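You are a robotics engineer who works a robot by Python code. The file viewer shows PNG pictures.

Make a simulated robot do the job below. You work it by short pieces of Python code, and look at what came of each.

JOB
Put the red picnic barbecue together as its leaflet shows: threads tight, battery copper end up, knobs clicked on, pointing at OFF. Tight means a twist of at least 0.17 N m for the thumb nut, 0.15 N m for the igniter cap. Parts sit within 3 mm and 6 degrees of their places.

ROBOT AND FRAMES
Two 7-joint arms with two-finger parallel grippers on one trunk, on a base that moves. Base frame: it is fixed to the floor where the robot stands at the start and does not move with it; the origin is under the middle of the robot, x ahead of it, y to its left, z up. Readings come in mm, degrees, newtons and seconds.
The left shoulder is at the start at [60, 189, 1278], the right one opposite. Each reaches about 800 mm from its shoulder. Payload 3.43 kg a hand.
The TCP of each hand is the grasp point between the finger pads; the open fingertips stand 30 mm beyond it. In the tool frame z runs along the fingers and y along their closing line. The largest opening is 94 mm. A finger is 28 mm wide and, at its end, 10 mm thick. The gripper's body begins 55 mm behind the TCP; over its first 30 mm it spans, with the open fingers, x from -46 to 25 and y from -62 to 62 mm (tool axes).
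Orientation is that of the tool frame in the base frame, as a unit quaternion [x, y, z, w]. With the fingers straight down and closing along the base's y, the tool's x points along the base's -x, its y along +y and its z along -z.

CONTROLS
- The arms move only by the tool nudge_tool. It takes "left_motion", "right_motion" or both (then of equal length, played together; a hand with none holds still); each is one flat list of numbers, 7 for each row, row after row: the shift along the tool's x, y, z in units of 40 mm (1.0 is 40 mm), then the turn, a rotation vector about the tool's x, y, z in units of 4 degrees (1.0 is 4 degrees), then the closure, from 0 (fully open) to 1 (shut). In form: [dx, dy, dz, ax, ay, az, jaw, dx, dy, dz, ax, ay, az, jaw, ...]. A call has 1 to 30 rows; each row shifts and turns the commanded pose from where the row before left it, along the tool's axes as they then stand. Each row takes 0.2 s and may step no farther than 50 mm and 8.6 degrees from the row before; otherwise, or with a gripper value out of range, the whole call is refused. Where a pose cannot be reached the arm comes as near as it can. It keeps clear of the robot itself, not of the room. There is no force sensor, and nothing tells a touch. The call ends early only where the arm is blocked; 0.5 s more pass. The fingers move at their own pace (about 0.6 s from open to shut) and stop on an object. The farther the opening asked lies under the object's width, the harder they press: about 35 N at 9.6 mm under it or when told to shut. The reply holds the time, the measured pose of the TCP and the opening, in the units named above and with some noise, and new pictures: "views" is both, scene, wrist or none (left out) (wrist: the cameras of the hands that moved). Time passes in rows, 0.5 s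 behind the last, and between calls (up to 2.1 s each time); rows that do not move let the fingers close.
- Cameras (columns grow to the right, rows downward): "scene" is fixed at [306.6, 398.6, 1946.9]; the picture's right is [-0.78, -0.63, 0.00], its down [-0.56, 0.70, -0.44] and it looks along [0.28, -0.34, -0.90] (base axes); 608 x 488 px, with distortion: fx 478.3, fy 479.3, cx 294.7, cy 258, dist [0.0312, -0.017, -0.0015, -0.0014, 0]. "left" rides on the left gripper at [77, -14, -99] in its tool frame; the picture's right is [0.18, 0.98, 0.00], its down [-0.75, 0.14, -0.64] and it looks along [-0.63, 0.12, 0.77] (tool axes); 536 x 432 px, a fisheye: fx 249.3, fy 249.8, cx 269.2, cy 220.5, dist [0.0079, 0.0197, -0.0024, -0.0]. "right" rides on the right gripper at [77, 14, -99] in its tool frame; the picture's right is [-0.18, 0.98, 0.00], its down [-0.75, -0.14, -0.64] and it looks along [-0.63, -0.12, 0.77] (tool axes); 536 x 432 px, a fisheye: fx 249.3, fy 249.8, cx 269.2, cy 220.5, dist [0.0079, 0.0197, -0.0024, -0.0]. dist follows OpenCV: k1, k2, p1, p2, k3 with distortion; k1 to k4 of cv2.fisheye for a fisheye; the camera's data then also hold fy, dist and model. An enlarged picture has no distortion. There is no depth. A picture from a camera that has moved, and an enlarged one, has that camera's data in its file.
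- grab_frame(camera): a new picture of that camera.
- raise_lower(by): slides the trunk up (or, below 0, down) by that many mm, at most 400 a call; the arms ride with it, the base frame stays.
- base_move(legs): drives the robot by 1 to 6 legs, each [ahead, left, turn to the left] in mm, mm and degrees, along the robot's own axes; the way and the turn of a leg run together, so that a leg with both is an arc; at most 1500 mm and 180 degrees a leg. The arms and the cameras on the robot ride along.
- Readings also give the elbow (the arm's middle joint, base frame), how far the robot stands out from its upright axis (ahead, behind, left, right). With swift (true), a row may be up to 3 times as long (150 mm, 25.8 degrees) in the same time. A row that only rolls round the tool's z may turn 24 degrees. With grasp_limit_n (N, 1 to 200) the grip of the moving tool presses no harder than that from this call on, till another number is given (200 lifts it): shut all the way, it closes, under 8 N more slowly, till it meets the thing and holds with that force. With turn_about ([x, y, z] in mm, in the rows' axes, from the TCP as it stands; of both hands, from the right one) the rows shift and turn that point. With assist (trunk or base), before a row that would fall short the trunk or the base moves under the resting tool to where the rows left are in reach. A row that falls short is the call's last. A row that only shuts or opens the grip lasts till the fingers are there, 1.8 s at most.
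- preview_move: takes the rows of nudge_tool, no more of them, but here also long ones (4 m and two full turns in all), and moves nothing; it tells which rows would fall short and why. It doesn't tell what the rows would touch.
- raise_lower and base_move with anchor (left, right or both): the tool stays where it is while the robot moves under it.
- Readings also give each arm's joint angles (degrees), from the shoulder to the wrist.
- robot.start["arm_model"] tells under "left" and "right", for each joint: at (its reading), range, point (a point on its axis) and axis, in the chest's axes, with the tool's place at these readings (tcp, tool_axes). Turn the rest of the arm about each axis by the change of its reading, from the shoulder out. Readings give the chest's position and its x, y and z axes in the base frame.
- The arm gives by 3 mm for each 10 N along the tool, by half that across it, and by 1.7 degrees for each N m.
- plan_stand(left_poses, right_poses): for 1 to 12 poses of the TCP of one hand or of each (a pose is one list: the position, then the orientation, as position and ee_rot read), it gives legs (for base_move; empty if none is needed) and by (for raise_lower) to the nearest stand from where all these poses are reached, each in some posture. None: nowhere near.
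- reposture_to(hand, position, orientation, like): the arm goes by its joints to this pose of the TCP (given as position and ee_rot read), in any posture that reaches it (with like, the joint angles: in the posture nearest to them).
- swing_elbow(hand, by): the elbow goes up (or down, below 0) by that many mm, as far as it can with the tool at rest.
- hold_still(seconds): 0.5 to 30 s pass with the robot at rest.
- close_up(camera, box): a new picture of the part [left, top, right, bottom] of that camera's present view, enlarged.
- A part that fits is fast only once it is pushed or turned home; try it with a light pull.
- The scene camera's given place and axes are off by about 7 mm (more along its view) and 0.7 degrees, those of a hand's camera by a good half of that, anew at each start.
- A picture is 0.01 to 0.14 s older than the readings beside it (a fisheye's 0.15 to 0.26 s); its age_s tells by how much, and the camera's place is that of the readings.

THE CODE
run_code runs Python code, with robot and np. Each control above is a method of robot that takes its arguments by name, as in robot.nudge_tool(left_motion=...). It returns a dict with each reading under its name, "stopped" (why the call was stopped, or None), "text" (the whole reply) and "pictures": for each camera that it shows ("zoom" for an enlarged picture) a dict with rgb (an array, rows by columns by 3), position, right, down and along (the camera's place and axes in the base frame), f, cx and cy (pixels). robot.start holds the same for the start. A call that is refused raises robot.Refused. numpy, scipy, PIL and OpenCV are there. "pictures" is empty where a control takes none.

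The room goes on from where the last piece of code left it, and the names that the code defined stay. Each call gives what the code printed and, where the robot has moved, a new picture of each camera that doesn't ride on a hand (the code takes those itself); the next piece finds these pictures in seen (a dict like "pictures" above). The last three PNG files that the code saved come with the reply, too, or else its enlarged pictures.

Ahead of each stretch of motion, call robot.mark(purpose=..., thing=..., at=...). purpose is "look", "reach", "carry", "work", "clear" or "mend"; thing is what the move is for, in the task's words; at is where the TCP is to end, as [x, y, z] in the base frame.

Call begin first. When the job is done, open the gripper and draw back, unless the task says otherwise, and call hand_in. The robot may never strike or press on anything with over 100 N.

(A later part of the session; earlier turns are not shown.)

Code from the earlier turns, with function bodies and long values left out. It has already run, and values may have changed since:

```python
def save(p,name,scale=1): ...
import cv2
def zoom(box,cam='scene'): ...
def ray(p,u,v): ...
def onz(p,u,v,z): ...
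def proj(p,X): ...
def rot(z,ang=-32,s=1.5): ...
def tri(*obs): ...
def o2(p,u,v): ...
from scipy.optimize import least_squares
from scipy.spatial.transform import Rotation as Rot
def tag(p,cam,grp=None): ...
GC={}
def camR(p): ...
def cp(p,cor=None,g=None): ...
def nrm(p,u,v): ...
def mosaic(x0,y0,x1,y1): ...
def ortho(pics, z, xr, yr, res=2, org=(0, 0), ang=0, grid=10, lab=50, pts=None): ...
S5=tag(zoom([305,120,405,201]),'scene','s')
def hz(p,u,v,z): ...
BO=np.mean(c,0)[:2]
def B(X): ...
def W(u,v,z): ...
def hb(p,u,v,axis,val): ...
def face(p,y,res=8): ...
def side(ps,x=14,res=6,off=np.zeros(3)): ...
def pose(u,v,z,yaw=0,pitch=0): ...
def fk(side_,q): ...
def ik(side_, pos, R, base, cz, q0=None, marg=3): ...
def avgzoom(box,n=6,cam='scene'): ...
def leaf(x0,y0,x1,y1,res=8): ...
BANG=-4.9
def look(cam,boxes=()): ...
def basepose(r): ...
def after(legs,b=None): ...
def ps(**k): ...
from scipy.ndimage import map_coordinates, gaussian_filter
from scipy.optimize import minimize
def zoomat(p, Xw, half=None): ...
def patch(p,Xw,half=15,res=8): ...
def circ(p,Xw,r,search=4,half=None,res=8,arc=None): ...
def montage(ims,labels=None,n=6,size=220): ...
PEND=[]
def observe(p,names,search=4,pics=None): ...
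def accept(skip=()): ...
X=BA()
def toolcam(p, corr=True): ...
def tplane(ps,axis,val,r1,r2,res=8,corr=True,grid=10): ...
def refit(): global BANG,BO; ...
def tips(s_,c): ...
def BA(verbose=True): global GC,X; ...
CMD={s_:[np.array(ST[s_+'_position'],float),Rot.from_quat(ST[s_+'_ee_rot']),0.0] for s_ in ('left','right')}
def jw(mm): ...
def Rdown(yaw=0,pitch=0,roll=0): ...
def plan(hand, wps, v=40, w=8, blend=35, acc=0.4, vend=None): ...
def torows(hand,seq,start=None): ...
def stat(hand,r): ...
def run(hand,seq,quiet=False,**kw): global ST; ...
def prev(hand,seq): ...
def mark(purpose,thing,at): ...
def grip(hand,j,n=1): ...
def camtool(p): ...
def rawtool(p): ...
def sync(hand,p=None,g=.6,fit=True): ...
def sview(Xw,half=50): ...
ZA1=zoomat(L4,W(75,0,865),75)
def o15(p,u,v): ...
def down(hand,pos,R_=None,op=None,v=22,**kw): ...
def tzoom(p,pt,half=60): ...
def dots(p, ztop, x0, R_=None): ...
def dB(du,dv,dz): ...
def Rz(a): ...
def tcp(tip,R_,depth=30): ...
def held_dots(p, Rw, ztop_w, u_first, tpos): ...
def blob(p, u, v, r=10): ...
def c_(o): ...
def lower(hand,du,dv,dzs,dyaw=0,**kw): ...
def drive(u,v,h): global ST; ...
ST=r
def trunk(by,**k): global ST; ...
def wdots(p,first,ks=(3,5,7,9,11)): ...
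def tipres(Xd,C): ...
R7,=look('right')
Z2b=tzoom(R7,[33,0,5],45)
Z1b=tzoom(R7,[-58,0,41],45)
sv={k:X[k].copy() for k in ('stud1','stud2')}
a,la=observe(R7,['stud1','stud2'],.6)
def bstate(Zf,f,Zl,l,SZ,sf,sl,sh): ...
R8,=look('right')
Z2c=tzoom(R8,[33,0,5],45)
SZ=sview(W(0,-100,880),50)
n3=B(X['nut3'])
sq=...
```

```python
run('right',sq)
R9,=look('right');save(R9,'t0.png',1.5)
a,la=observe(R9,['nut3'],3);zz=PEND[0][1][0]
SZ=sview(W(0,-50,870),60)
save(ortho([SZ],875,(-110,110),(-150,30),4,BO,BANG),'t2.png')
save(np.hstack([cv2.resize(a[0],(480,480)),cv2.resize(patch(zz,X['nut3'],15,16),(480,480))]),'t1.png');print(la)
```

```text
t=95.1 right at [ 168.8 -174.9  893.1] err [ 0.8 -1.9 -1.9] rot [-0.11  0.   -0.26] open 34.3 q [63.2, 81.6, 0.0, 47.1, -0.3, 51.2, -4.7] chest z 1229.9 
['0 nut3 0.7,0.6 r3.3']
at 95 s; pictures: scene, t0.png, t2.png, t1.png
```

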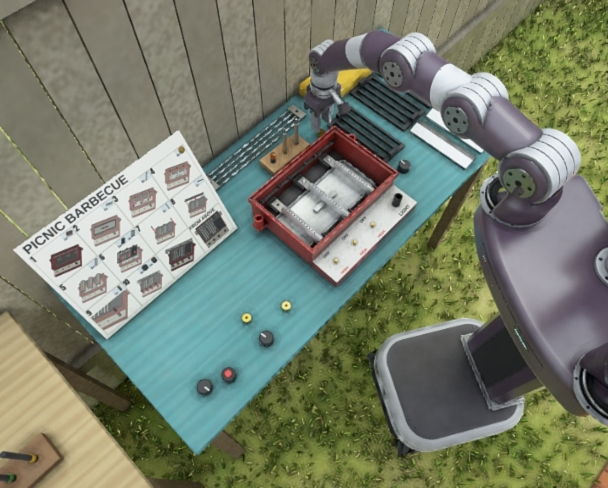

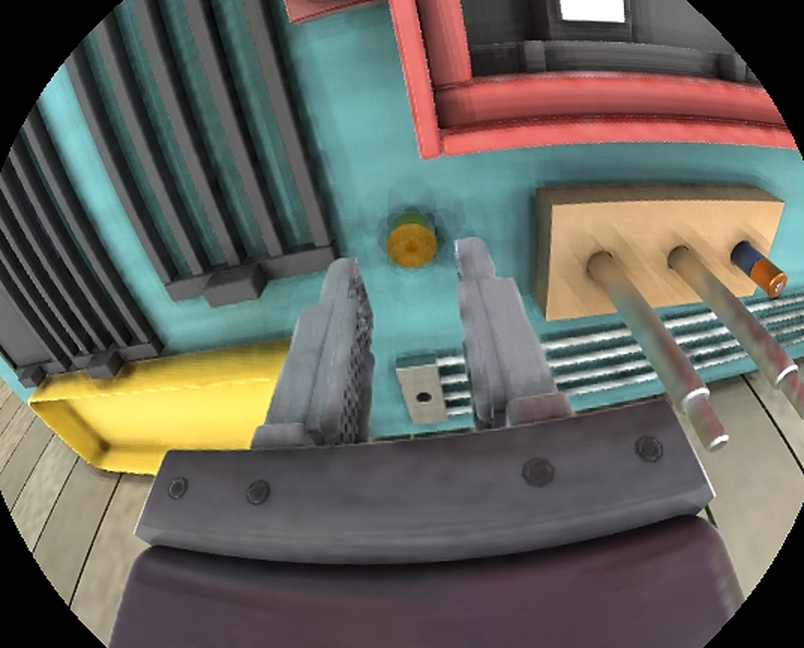

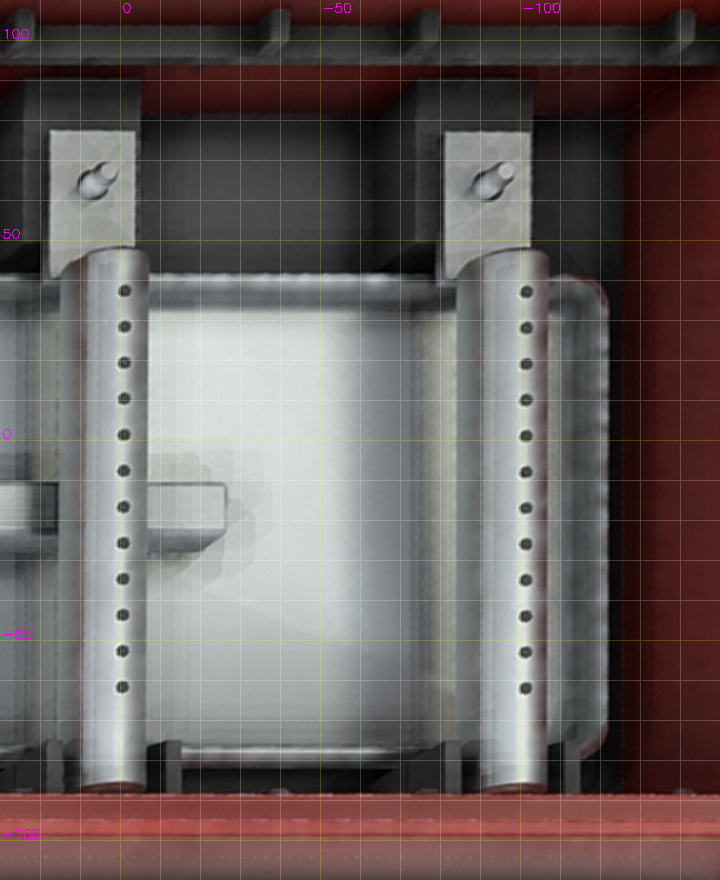

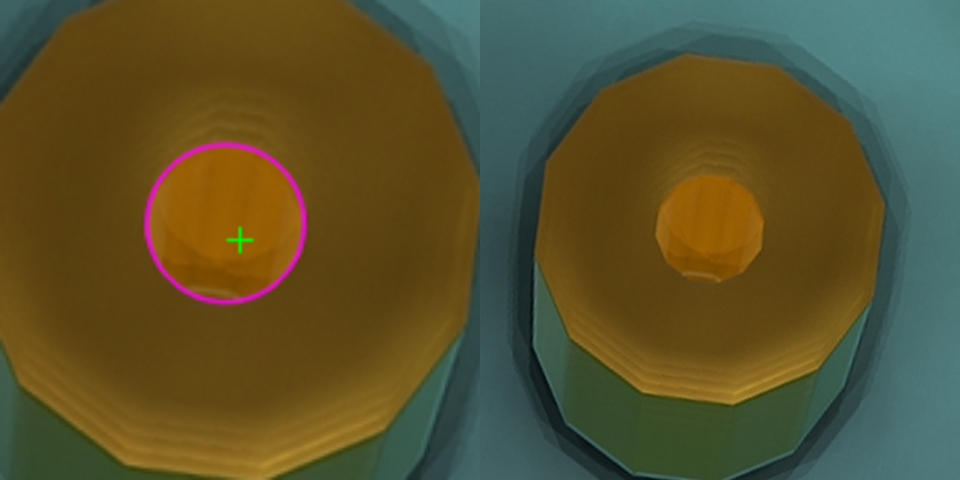

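```python
accept()
a,la=observe(R9,['rackR','post2'],3);accept(skip=(1,));BA(['nut3','rackR','stud3','stop4'])
def lock(hand,p,gr=.4):
    a,b=camtool(p);d=a-CMD[hand][0];CMD[hand][0]=a
    rv=np.mean([(b*CMD[hand][1].inv()).as_rotvec(),(Rot.from_quat(ST[hand+'_ee_rot'])*CMD[hand][1].inv()).as_rotvec()],0)
    CMD[hand][1]=Rot.from_rotvec(gr*rv)*CMD[hand][1];print('lock',d.round(2),np.degrees(gr*rv).round(2))
lock('right',R9)
down('right',X['nut3']+[0,0,21],Rdown(-7.3),29,quiet=True)
run('right',grip('right',1),grasp_limit_n=14)
def tcirc(p,pt,r,search=3,res=10,half=None,pic=None):
    # circle on a plane square to the tool's z, in the tool frame
    z=pic or tzoom(p,pt,45);half=half or r+search+3
    im=tplane([z],2,pt[2],(pt[0]-half,pt[0]+half),(pt[1]-half,pt[1]+half),res,grid=0);g=gaussian_filter(im.astype(float),(1.2,1.2,0));gy,gx=np.gradient(g,axis=(0,1));th=np.linspace(0,2*np.pi,72,endpoint=False);c0=half*res
    def sc(x):
        xs=x[0]+x[2]*np.cos(th);ys=x[1]+x[2]*np.sin(th)
        v=np.array([map_coordinates(gx[...,k],[ys,xs],order=1)*np.cos(th)+map_coordinates(gy[...,k],[ys,xs],order=1)*np.sin(th) for k in range(3)])
        return -np.sqrt(np.linalg.norm(v,axis=0)+1e-6).mean()
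    o=np.arange(-search,search+.01,.3)*res;best=min(((sc([c0+a,c0+b,r*res]),a,b) for a in o for b in o));x0=np.array([c0+best[1],c0+best[2],r*res])
    s=minimize(sc,x0,method='Nelder-Mead',options=dict(initial_simplex=x0+np.vstack([np.zeros(3),np.eye(3)*1.5]),xatol=.05)).x
    v=im.copy();cv2.circle(v,(int(s[0]*16),int(s[1]*16)),int(s[2]*16),(255,0,255),1,cv2.LINE_AA,4)
    return np.array([pt[0]+(s[0]-c0)/res,pt[1]+(s[1]-c0)/res,pt[2]]),s[2]/res,v
R10,=look('right');nt,rr,v=tcirc(R10,[0,0,21],3.3,half=15,res=20);print(nt.round(2),rr);save(v,'t1.png')
```

```text
scene [ 1.4   3.01 17.64 -0.26 -0.35 -0.04] [1.92 1.96 1.17 0.09 0.09 0.06]
left [ 0.57  1.85  9.23  0.17 -0.17  0.15] [0.27 0.35 0.69 0.1  0.07 0.06]
right [-1.83 -3.68 11.27  0.11 -0.2  -0.22] [0.28 0.33 0.73 0.09 0.07 0.07]
box [ 696.6 -191.1] -4.89 last groups [[0.19, 1.01, -0.11, -0.04, 0.01, 0.02], [-0.45, -0.41, 0.28, 0.03, -0.03, 0.01]]
stud3 [ 69.9 -99.9 869.5] [0.7 0.1 0.1 0.1 0.  0.  0.1] [0.5 0.4 0.7]
nut3 [ 168.  -173.   837.6] [0.2 0.3 0.2 0.1 0. ] [0.6 0.4 0.7]
rackR [ 274.5 -184.3  830.8] [0.1 0.4 0.1 0.3 0.1] [0.8 0.5 0.9]
stop4 [ 96.5 -32.1 889. ] [0.3 0. ] [0.6 0.4 0.8]
lock [ 0.25 -0.1  -0.63] [-0.07  0.01 -0.12]
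t=97.4 right at [ 167.5 -174.   857.9] err [-0.5 -1.  -0.7] rot [-0.07  0.47 -0.1 ] open 21.2 q [63.3, 88.7, -1.2, 40.8, -0.2, 51.9, 2.5] chest z 1229.9 
[-1.0e-02  1.2e-01  2.1e+01] 3.2772250628266497
at 97 s; pictures: scene, t1.png
```

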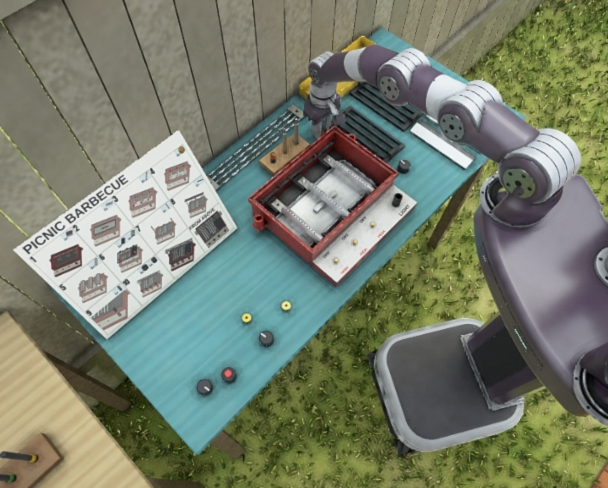

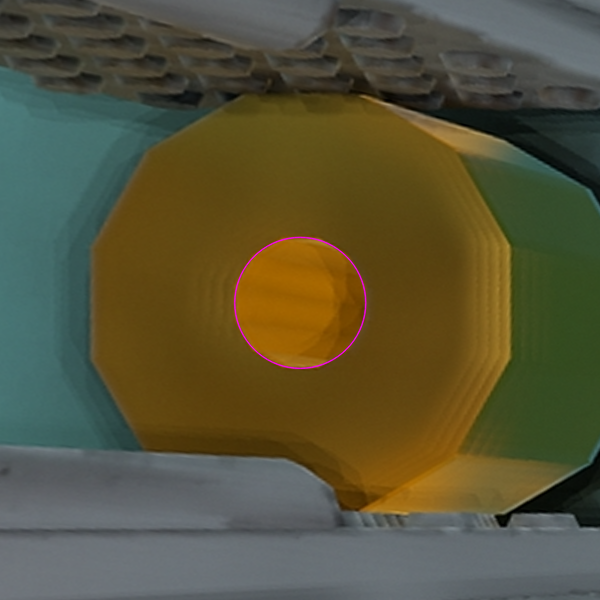

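```python
s3=X['stud3']
mark('carry','thumb nut',s3+[0,0,30])
sq=plan('right',[(W(165,-170,972),None,None),(np.r_[s3[:2],972],Rdown(22),None),(s3+[0,0,66],Rdown(24),None)],blend=[18,18],v=34)
r=prev('right',sq)
run('right',sq)
R11,=look('right');save(R11,'t0.png',1.5)
nt,rr,v=tcirc(R11,[0,0,22],3.3,half=15,res=20);print(nt.round(2),rr)
a,la=observe(R11,['stud3','stud2'],2);save(montage([v]+a,['nut']+la,3,400),'t1.png')
SZ=sview(W(70,-100,890),50);save(SZ,'t2.png',2)
```

```text
10 rows: every row is in reach
t=99.9 right at [ 69.1 -99.7 937.4] err [-0.8  0.1  1.9] rot [0.15 0.49 0.11] open 21.0 q [55.1, 52.0, 15.1, 82.2, 0.1, 31.0, -21.3] chest z 1230.0 
[-6.9e-01  2.0e-02  2.2e+01] 3.2936606727216584
at 100 s; pictures: scene, t0.png, t1.png, t2.png
```

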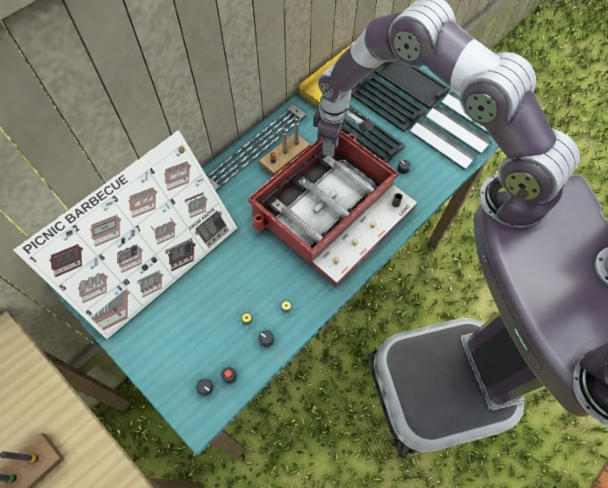

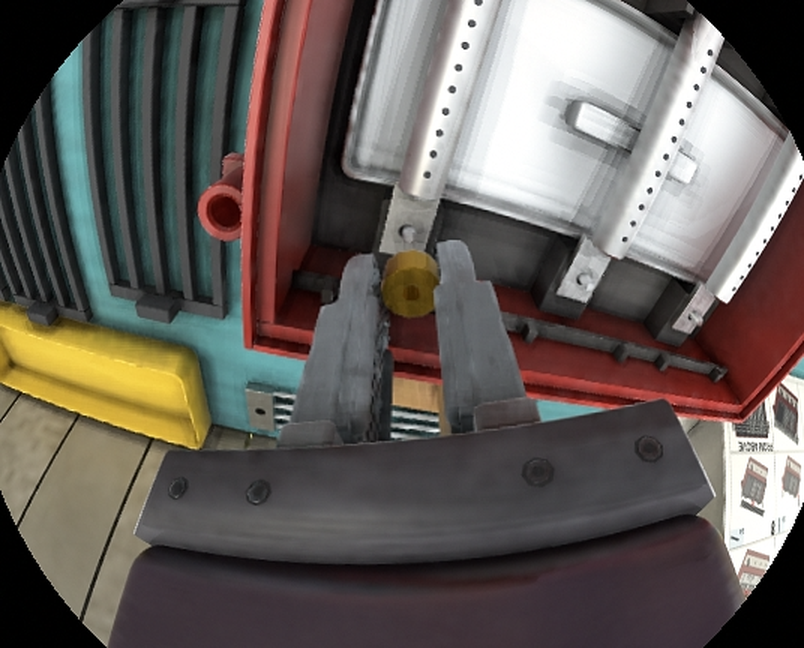

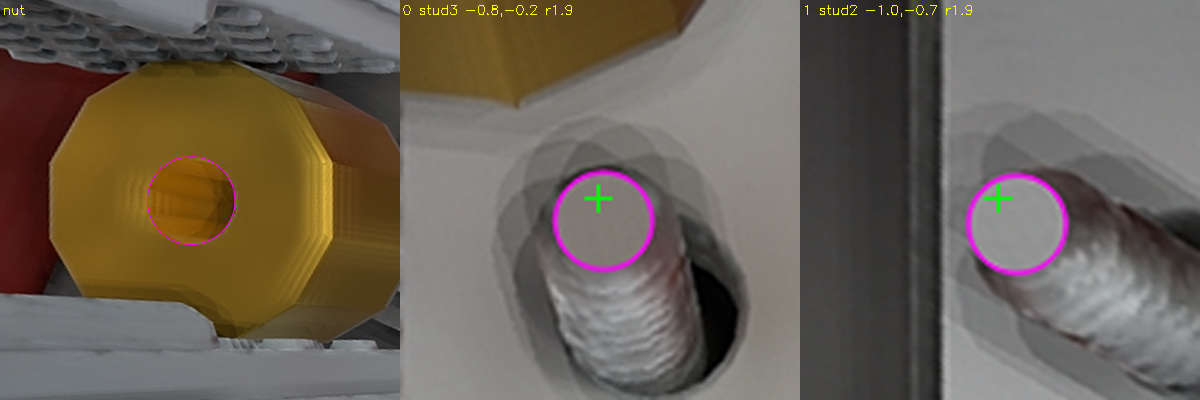

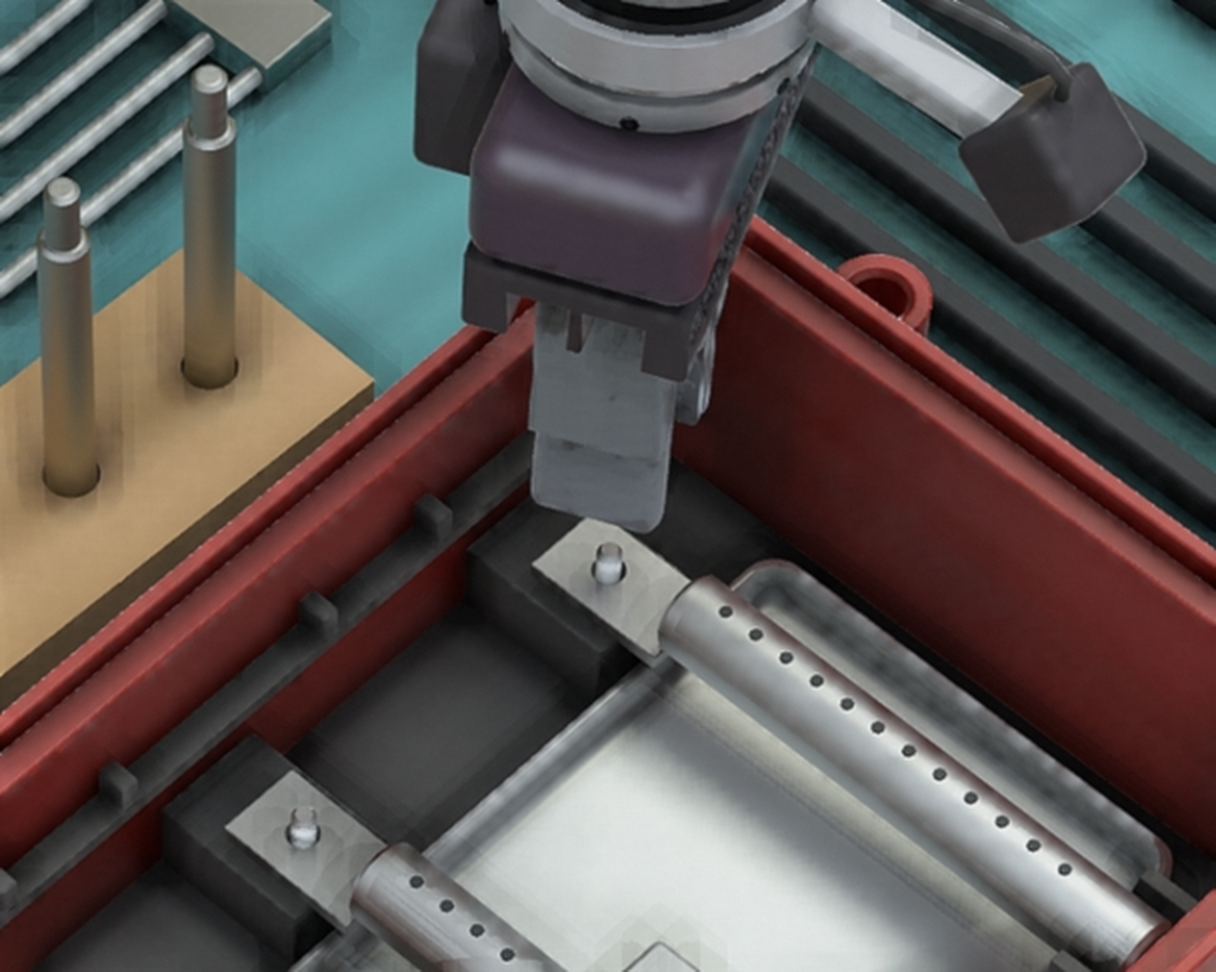

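```python
accept()
a,la=observe(R11,['stud1','sockR','rackR'],2);accept();BA(['stud3','stud2','stop4','blk2FL']);save(montage(a,la,3,250),'t1.png')
tp,tR=camtool(R11);print(B(tp).round(2),np.degrees((tR*Rdown(24).inv()).as_rotvec()).round(2),np.degrees((rawtool(R10)[1]*Rdown(-7.3).inv()).as_rotvec()).round(2))
print('nut top',B(tp+tR.apply(nt)).round(2))
print('ledge end top',hb(S5,372,240,1,-150),'bottom',hb(S5,372,254,1,-150),'wall',hb(S5,349,225,1,-150))
print('wall top',hb(S5,362,142,1,-150),'floor',hb(S5,341,350,1,-150))
def vplane(pics,axis,val,r1,zr,res=10):
    # upright plane in the box frame (axis 0: u fixed, 1: v fixed)
    A_,Z_=np.meshgrid(np.arange(r1[1],r1[0],-1/res),np.arange(zr[1],zr[0],-1/res));a=np.radians(BANG)
    U,V=(np.full_like(A_,val),A_) if axis==0 else (A_,np.full_like(A_,val))
    Pw=np.stack([BO[0]+U*np.cos(a)-V*np.sin(a),BO[1]+U*np.sin(a)+V*np.cos(a),Z_],-1).reshape(-1,3);ims=[]
    for p in pics:
        q=proj(cp(p),Pw).reshape(*A_.shape,2).astype(np.float32);im=cv2.remap(p['rgb'],q[...,0],q[...,1],cv2.INTER_CUBIC);ov=im.copy()
        for g in range(int(np.ceil(r1[0]/10)*10),int(r1[1]),10): c=int((r1[1]-g)*res);cv2.line(ov,(c,0),(c,5000),(255,255,0),1);cv2.putText(ov,str(g),(c+2,12),0,.4,(255,255,0))
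        for g in range(int(np.ceil(zr[0]/10)*10),int(zr[1]),10): c=int((zr[1]-g)*res);cv2.line(ov,(0,c),(5000,c),(255,255,0),1);cv2.putText(ov,str(g),(0,c-2),0,.4,(255,255,0))
        ims.append(cv2.addWeighted(im,.55,ov,.45,0))
    return np.hstack(ims)
ZL=zoomat(R11,W(92,-30,882),45)
save(np.vstack([vplane([ZA1,ZL,SZ],0,u,(-55,-5),(870,900),9) for u in (90,92,94)]),'t0.png')
```

```text
scene [ 1.53  2.93 17.61 -0.27 -0.35 -0.04] [1.92 1.95 1.16 0.09 0.09 0.06]
left [ 0.57  1.86  9.21  0.18 -0.17  0.16] [0.27 0.35 0.68 0.1  0.07 0.06]
right [-1.85 -3.57 11.24  0.15 -0.2  -0.2 ] [0.27 0.33 0.72 0.09 0.07 0.06]
box [ 696.6 -191.2] -4.89 last groups [[-0.43, -0.47, 0.15, 0.03, -0.02, 0.0], [-0.12, 0.82, -0.13, 0.03, -0.01, 0.06]]
stud3 [ 69.9 -99.9 869.4] [0.7 0.1 0.1 0.1 0.  0.1 0.1 0. ] [0.5 0.3 0.7]
stud2 [ 70.   -0.  869.4] [1.1 0.1 0.3 0.3 0.1 0.  0.1 0.1 0.  0. ] [0.5 0.3 0.7]
blk2FL [ 58.4  14.2 856.3] [0.6 0.2] [0.5 0.4 0.8]
stop4 [ 96.5 -32.1 888.9] [0.3 0. ] [0.6 0.4 0.8]
[ 68.78 -99.78 937.12] [0.03 0.38 0.2 ] [-0.09  0.3  -0.26]
nut top [ 69.25 -99.48 915.12]
ledge end top [  92.9 -150.   881.7] bottom [  92.5 -150.   877.2] wall [ 100.  -150.   881.1]
wall top [  98.7 -150.   910.4] floor [  98.6 -150.   837.7]
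at 100 s; pictures: t1.png, t0.png
```

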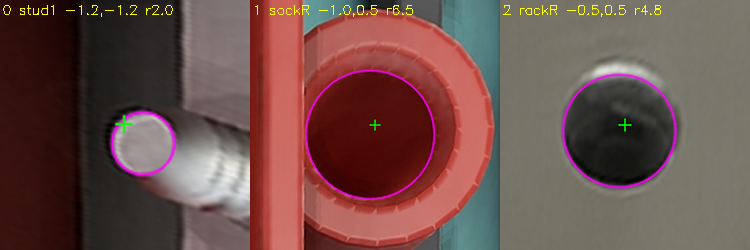

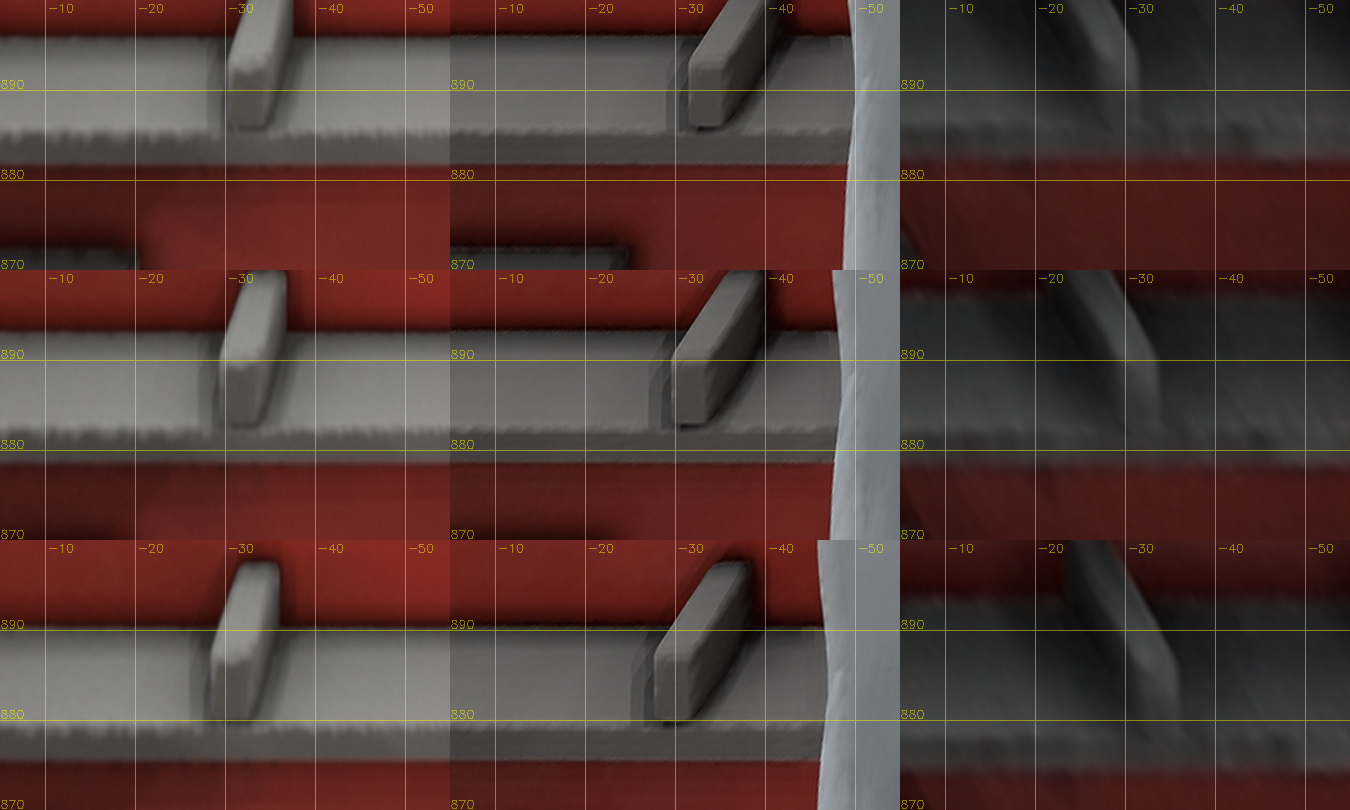

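```python
def lock(hand,p,gr=.4):
    a,b=camtool(p);d=a-CMD[hand][0];CMD[hand][0]=a
    rv=(b*CMD[hand][1].inv()).as_rotvec()
    CMD[hand][1]=Rot.from_rotvec(gr*rv)*CMD[hand][1];print('lock',d.round(2),np.degrees(gr*rv).round(2))
lock('right',R11,.85)
def onstud(s,yaw,zb,nt=nt):
    # TCP that puts the held nut's axis on the stud with its underside at zb
    R_=Rdown(yaw);return np.r_[s[:2],zb+16]-R_.apply(nt),R_
s3=X['stud3'].copy()
sq=[(*onstud(s3,24,z),1) for z in (892,882,874,869,866,863.5,862)]
run('right',sq)
def locate(p,names,search=2.5,show=False):
    # quick pose of this picture from known points (the map is held fixed)
    PEND.clear();a,la=observe(p,names,search);ob=[(X[k],o) for k,o in PEND];PEND.clear()
    def f(g):
        r=[g/np.array([1,1,1,.1,.1,.1])]
        for Xk,(z,u,v) in ob:
            o,d=ray(cp(z,g={z['grp']:g}),u,v);r.append(np.cross(d,Xk-o)/.12)
        return np.concatenate(r)
    s=least_squares(f,np.zeros(6),loss='soft_l1');GC[p['grp']]=s.x
    e=np.linalg.norm(s.fun[6:].reshape(-1,3),axis=1)*.12;tp,tR=camtool(p)
    print('located',B(tp).round(2),'cmd',B(CMD[p['cam']][0]).round(2),'res',e.round(2),[l.split()[-1] for l in la])
    if show: save(montage(a,la,len(a),250),'loc.png')
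    return tp,tR
R12,=look('right');save(R12,'t0.png',1.5)
tp,tR=locate(R12,['stud2','stud1','sockR'],show=True)
nt2,rr,v=tcirc(R12,[0,0,22],3.3,half=15,res=20);print(nt2.round(2),rr);save(v,'t1.png')
```

```text
lock [-1.23  0.17  1.59] [0.02 0.32 0.17]
t=101.7 right at [  70.5 -100.8  903. ] err [ 1.1 -0.6  3. ] rot [ 0.06 -0.34 -0.36] open 20.2 q [55.2, 56.7, 16.1, 79.1, 0.1, 27.7, -20.9] chest z 1230.0 
located [ 69.93 -99.88 903.58] cmd [  69.33 -100.19  900.  ] res [0.03 0.03 0.02] ['r2.0', 'r2.0', 'r6.6']
[3.0e-01 2.0e-02 2.2e+01] 3.29705974462734
at 102 s; pictures: scene, t0.png, loc.png, t1.png
```

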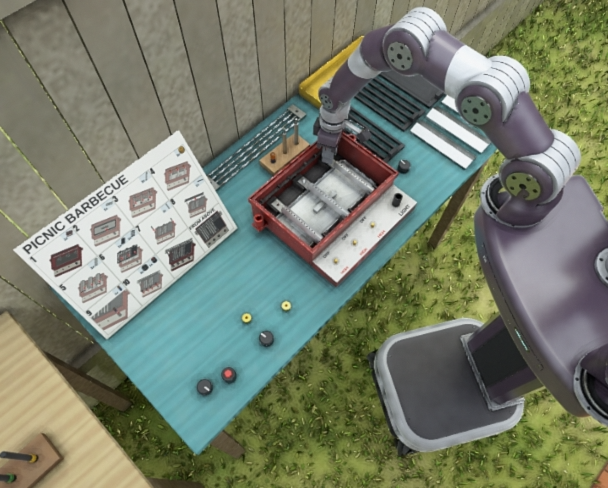

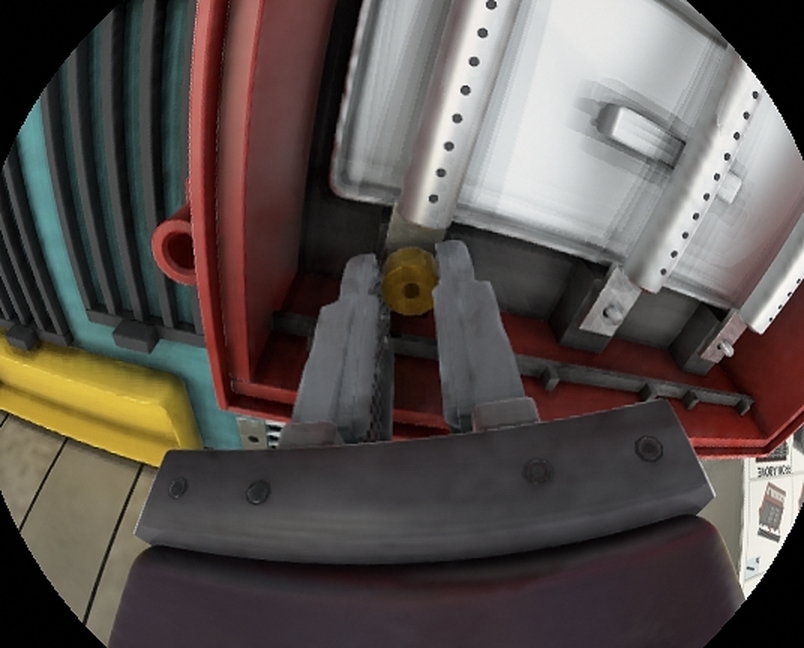

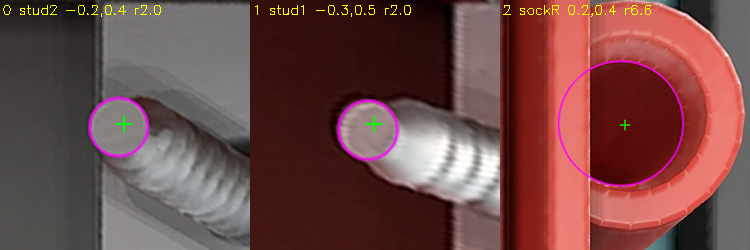

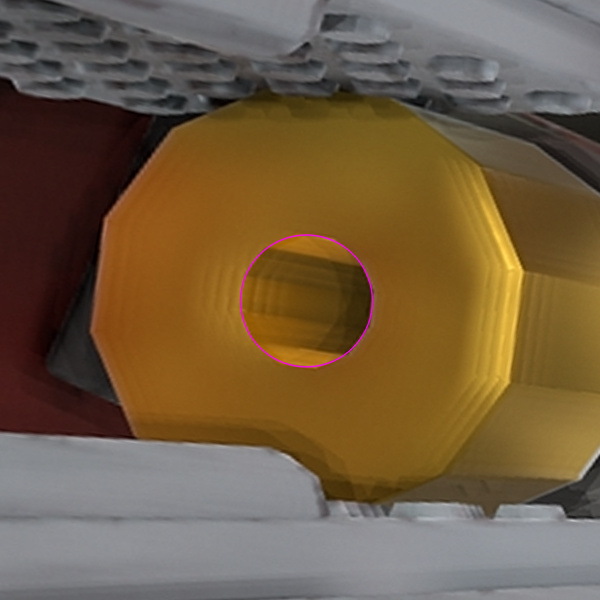

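```python
mark('work','thumb nut',np.r_[s3[:2],900])
def turn(hand,ax,dyaw,dz=0,step=16,j=None,**kw):
    # about the upright line through ax
    p0,R0_,j0=CMD[hand];n=max(1,int(np.ceil(abs(dyaw)/step)));c=np.r_[ax[:2],p0[2]]
    return [(c+Rz(dyaw*t).apply(p0-c)+[0,0,dz*t],Rz(dyaw*t)*R0_,j0 if j is None else j) for t in np.arange(1,n+1)/n]
run('right',turn('right',s3,-47,0.5,8))
R13,=look('right');save(R13,'t0.png',1.5)
tp,tR=locate(R13,['stud2','stud1'],show=True)
nt2,rr,v=tcirc(R13,[0,0,22],3.3,half=15,res=20);print(nt2.round(2),rr);save(v,'t1.png')
```

```text
t=103.3 right at [  70.5 -101.   902.8] err [ 1.2 -1.4  2.3] rot [-0.42 -0.25 -0.13] open 20.2 q [55.0, 56.5, 16.6, 78.8, -0.7, 27.8, 26.9] chest z 1230.0 
located [  72.93 -102.52  904.7 ] cmd [ 69.3  -99.64 900.5 ] res [0.17 0.14] ['r1.9', 'r2.0']
[ 0.25 -0.   22.  ] 3.2997382250586638
at 103 s; pictures: scene, t0.png, loc.png, t1.png
```

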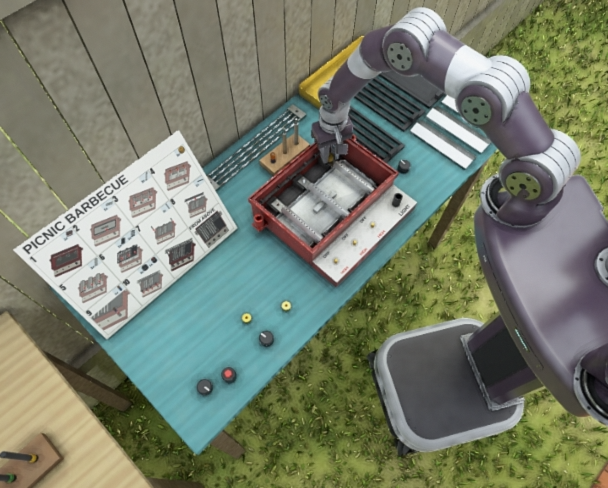

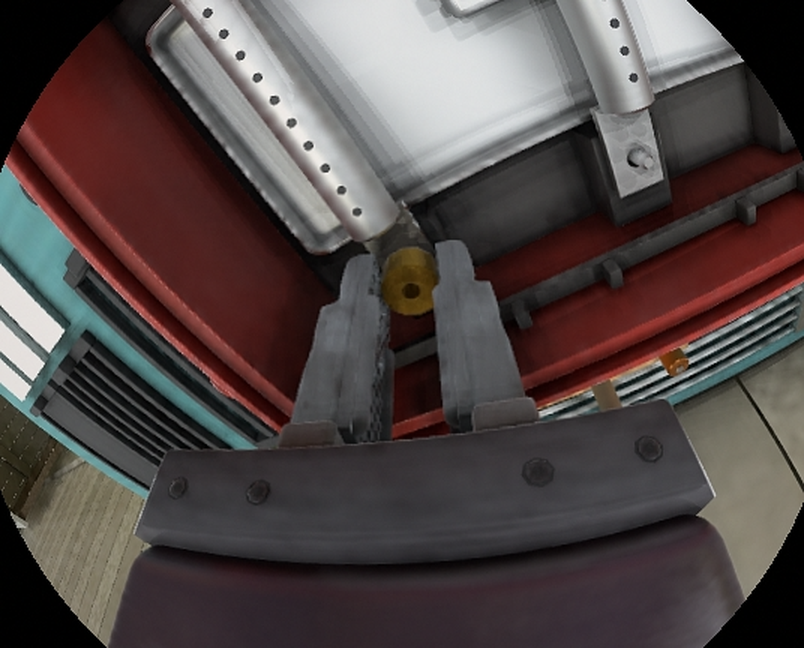

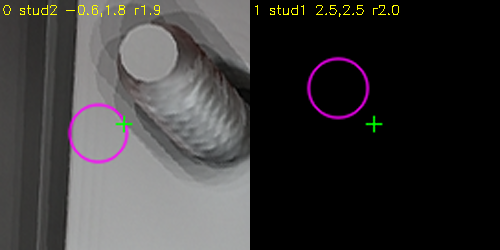

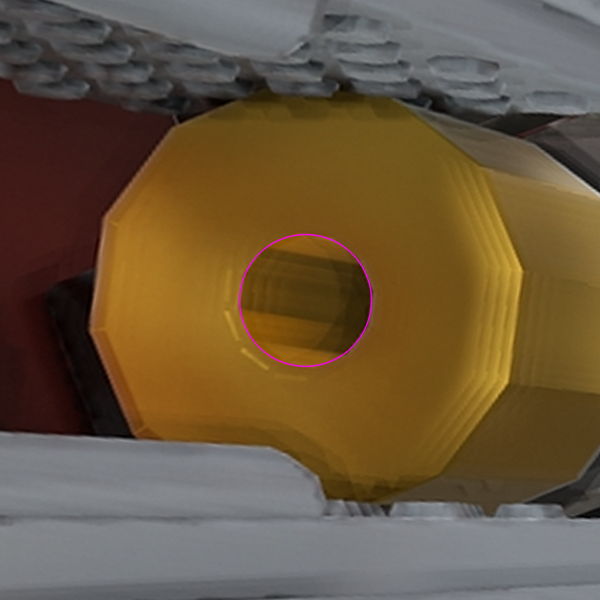

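```python
GC.pop(R13['grp'])
R14,=look('right');print(B(rawtool(R14)[0]),B(rawtool(R13)[0]),np.degrees((rawtool(R14)[1]*CMD['right'][1].inv()).as_rotvec()))
ZN=tzoom(R14,[0,0,30],45);save(ZN,'t0.png',1.5)
save(np.hstack([cv2.resize(p['rgb'][140:240,225:325],(500,500),interpolation=cv2.INTER_CUBIC) for p in (R11,R12,R14)]),'t1.png')
SZ=sview(W(70,-100,880),50);save(SZ,'t2.png',2)
```

```text
[  70.81974813 -100.52086526  901.97612814] [  70.81974813 -100.52086526  901.97612814] [-0.35897452 -0.25111499 -0.31946319]
at 103 s; pictures: t0.png, t1.png, t2.png
```

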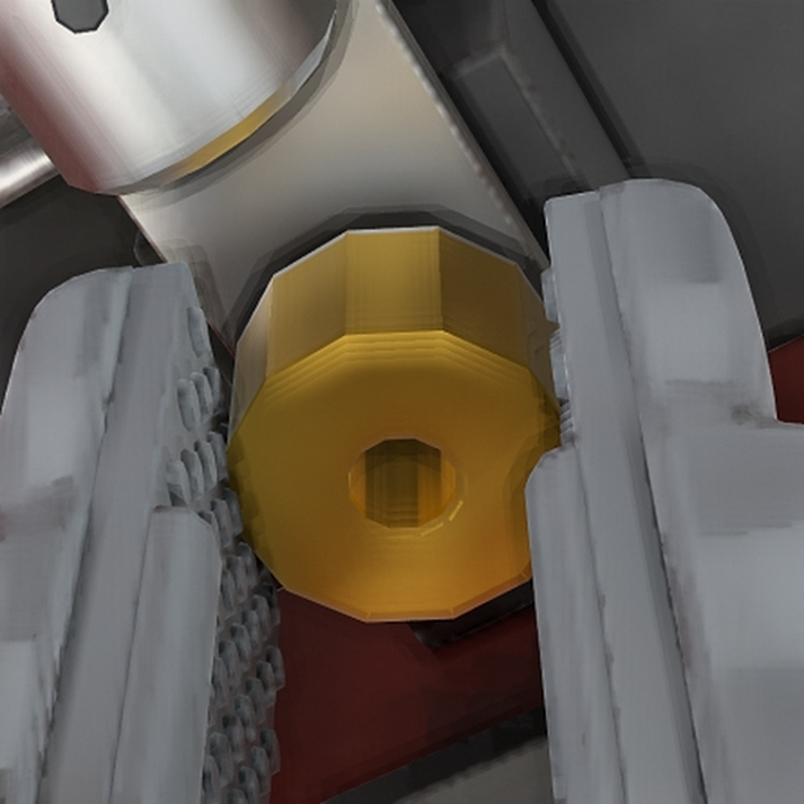

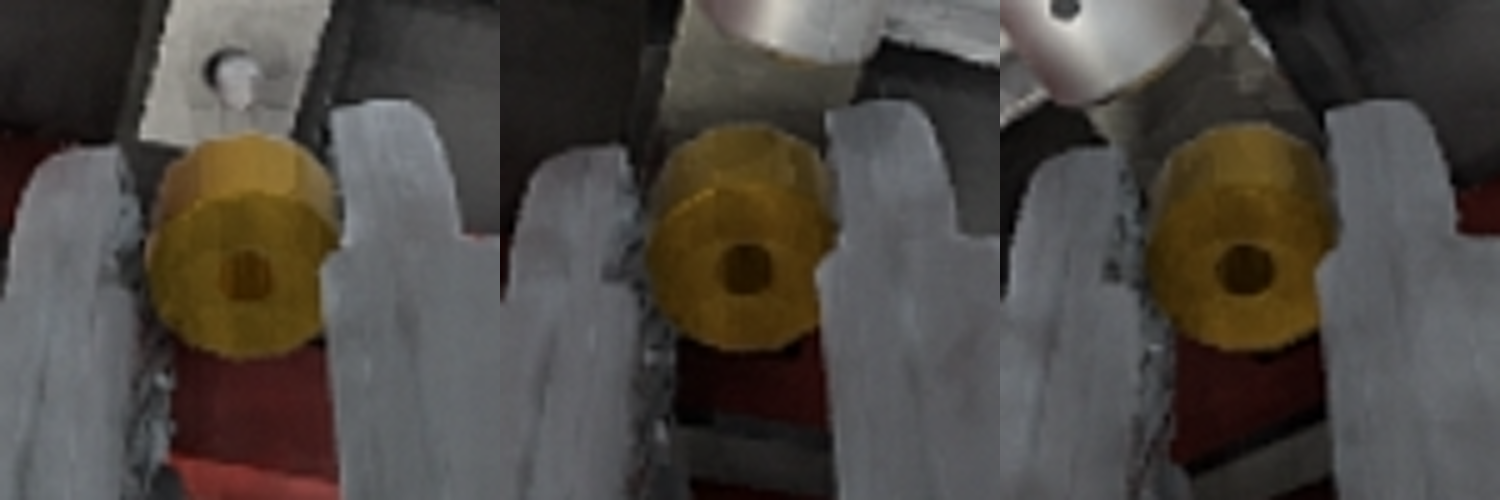

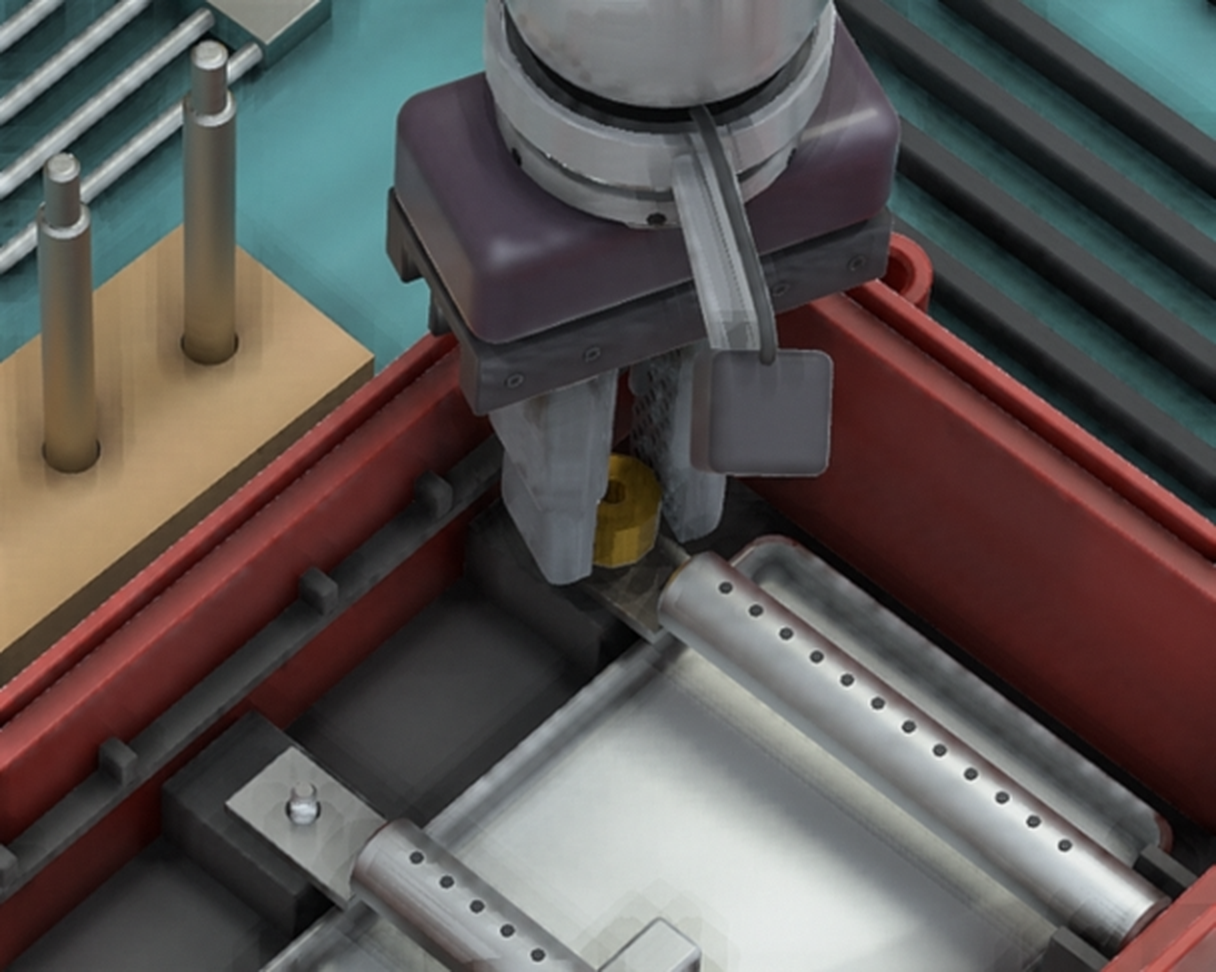

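```python
def axisz(p,u,v,ax):
    o,d=ray(cp(p),u,v);t=np.dot(np.array(ax[:2])-o[:2],d[:2])/np.dot(d[:2],d[:2]);q=o+t*d;return round(q[2],2),round(float(np.linalg.norm(q[:2]-ax[:2])),2)
print(axisz(*o2(SZ,617,492),s3))
def nutview(s,z,pic=None):
    pic=pic or sview(np.r_[s[:2],z],50);return patch(pic,np.r_[s[:2],z],16,14)
ims=[]
for z in (879,880.5,882):
    im=nutview(s3,z,SZ);cv2.circle(im,(224,224),46,(255,0,255),1);cv2.circle(im,(224,224),151,(255,0,255),1);ims.append(im)
save(np.hstack(ims),'t0.png')
```

```text
(np.float64(881.01), 0.98)
at 103 s; pictures: t0.png
```

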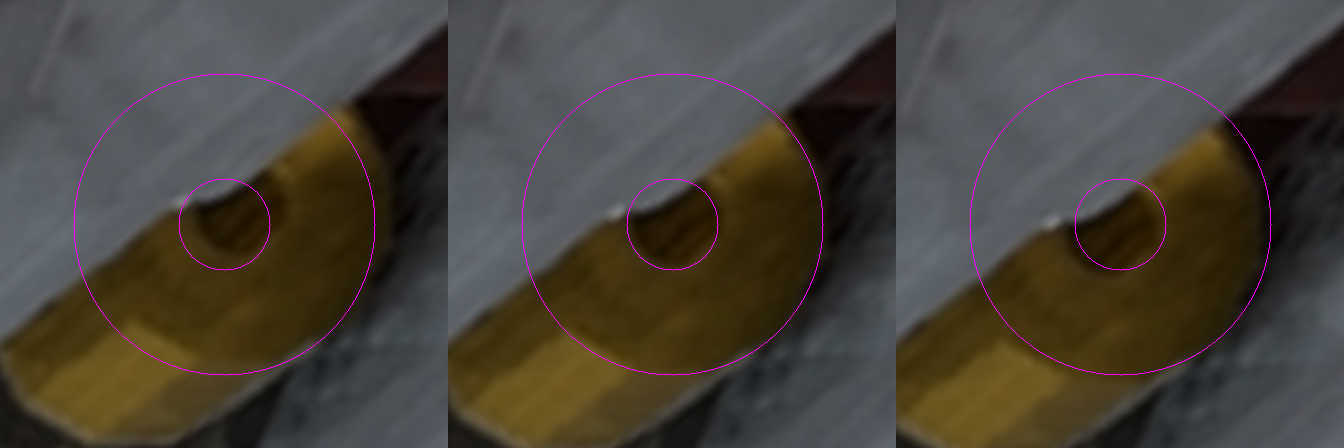

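```python
def ease(n,a=.45):
    sp=np.array([min(1,a*(k+1),a*(n-k)) for k in range(n)]);return sp.cumsum()/sp.sum()
def spinrows(ax,y0,y1,z0,z1,j,step=22):
    n=2
    while abs(y1-y0)*np.diff(np.r_[0,ease(n)]).max()>step: n+=1
    return [(np.r_[ax[:2],z0+(z1-z0)*t],Rdown(y0+(y1-y0)*t),j) for t in ease(n)]
def yawnow(hand='right'):
    x=CMD[hand][1].apply([-1,0,0]);return (np.degrees(np.arctan2(x[1],x[0]))-BANG+180)%360-180
print(yawnow(),B(CMD['right'][0]))
y0=yawnow()
run('right',[(np.r_[s3[:2],902.5],Rdown(y0),jw(26))]*2,quiet=True,grasp_limit_n=200)
sq=[(np.r_[s3[:2],911],Rdown(y0),jw(26)),(np.r_[s3[:2],918],Rdown(y0),jw(26))]+spinrows(s3,y0,160,918,918,jw(0.5))+[(np.r_[s3[:2],z],Rdown(160),jw(.5)) for z in (912,908)]
try:
    r=prev('right',sq+spinrows(s3,160,0,908,906,jw(.5)))
except Exception as e: print(e)
```

```text
-23.0 [ 69.3046379  -99.63941362 900.5       ]
23 rows: every row is in reach
at 104 s; pictures: scene
```

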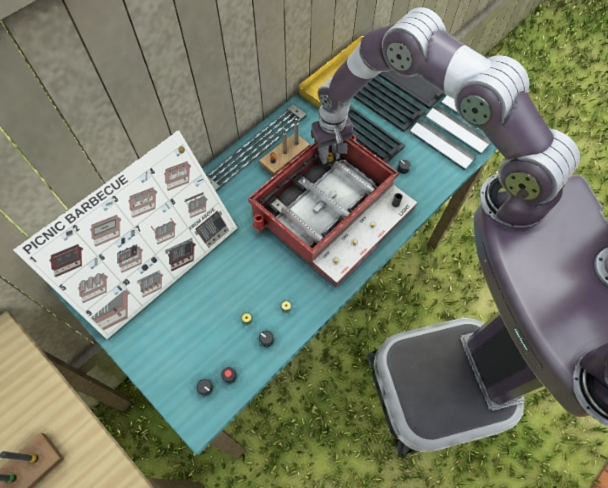

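```python
run('right',sq,quiet=True)
run('right',spinrows(s3,160,0,908,906,jw(.5),8.4))
R15,=look('right');save(R15,'t0.png',1.5)
tp,tR=locate(R15,['stud2','stud1'],show=True)
SZ=sview(W(70,-100,880),50);save(SZ,'t2.png',1.5)
```

```text
t=111.5 right at [  68.6 -101.1  910.7] err [-1.4 -1.2  4.7] rot [-0.22  0.24 -0.04] open 0.0 q [55.2, 56.4, 15.2, 79.6, -0.3, 29.0, 3.2] chest z 1228.7 
located [  65.36 -100.44  910.77] cmd [ 69.94 -99.89 906.  ] res [0.14 0.1 ] ['r1.9', 'r1.9']
at 111 s; pictures: scene, t0.png, loc.png, t2.png
```

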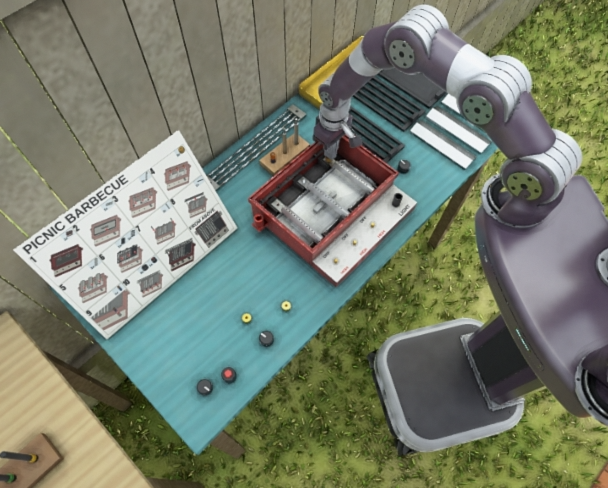

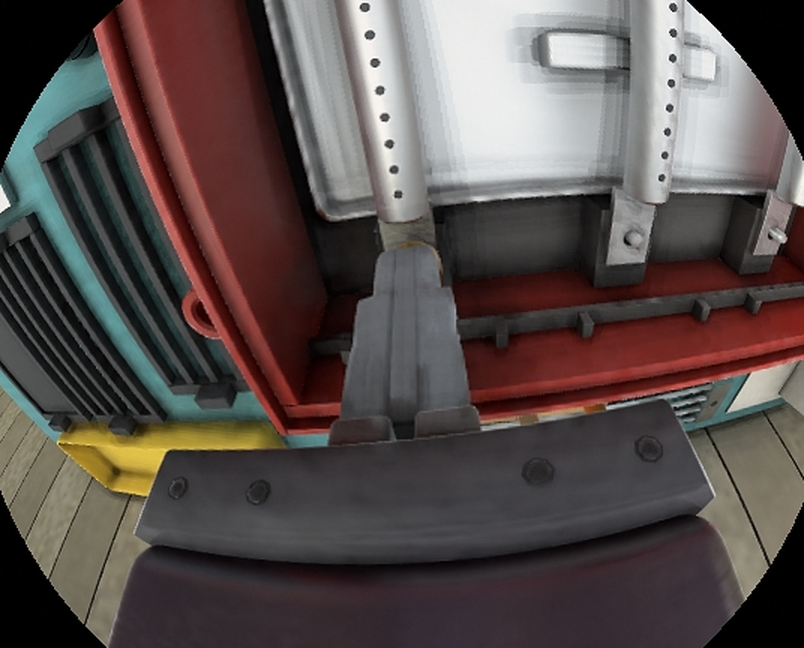

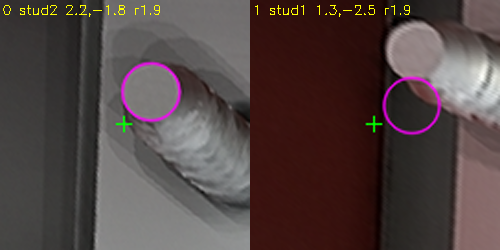

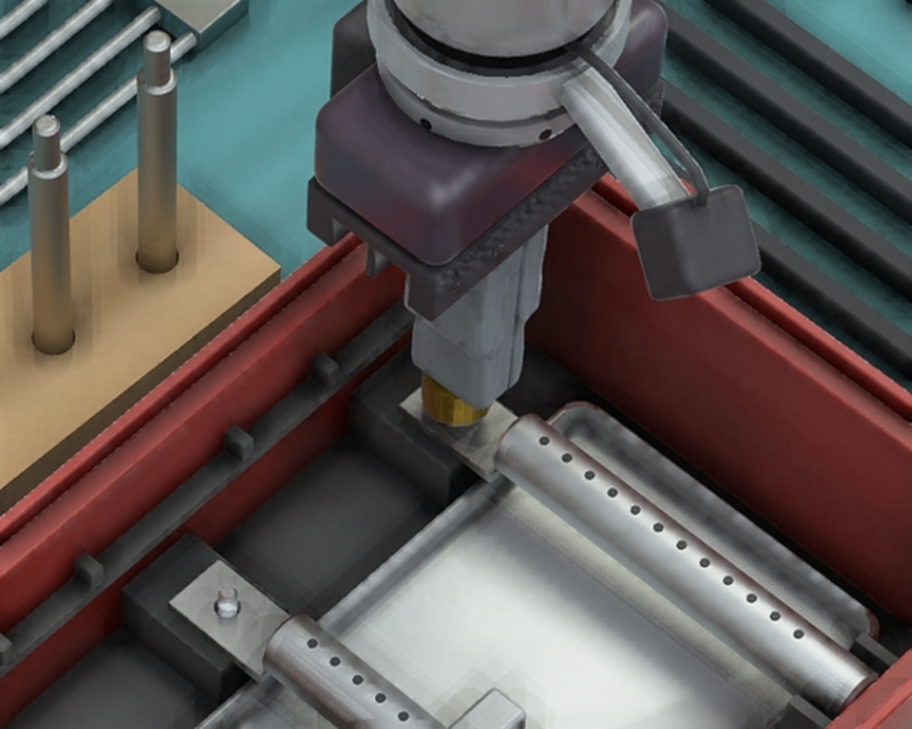

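```python
def avgview(Xw,half=50,n=4):
    zs=[sview(Xw,half) for _ in range(n)];p=dict(zs[0]);p['rgb']=np.mean([z['rgb'] for z in zs],0).astype(np.uint8);return p
def unwrap(p,s,r=10.85,zr=(855,885),ar=(60,220),res=14):
    A_,Z_=np.meshgrid(np.arange(ar[0],ar[1],.25),np.arange(zr[1],zr[0],-1/res));a=np.radians(A_+BANG)
    Pw=np.stack([s[0]+r*np.cos(a),s[1]+r*np.sin(a),Z_],-1).reshape(-1,3)
    q=proj(cp(p),Pw).reshape(*A_.shape,2).astype(np.float32);im=cv2.remap(p['rgb'],q[...,0],q[...,1],cv2.INTER_CUBIC);im=np.clip(im*1.6,0,255).astype(np.uint8);ov=im.copy()
    for g in range(int(np.ceil(ar[0]/30)*30),ar[1],30): c=int((g-ar[0])*4);cv2.line(ov,(c,0),(c,900),(0,255,255),1);cv2.putText(ov,str(g),(c+2,12),0,.4,(0,255,255))
    for g in range(int(np.ceil(zr[0]/5)*5),zr[1],5): c=int((zr[1]-g)*res);cv2.line(ov,(0,c),(900,c),(0,255,255),1);cv2.putText(ov,str(g),(0,c-2),0,.4,(0,255,255))
    return cv2.addWeighted(im,.6,ov,.4,0)
NA=avgview(np.r_[s3[:2],875])
import glob,os
fs=sorted(glob.glob('*zoom*.png'),key=os.path.getmtime);print(len(fs),fs[-3:])
save(np.hstack([unwrap(NA,s3),unwrap(ZN,s3,ar=(80,240))]),'t0.png')
```

```text
0 []
at 111 s; pictures: t0.png
```

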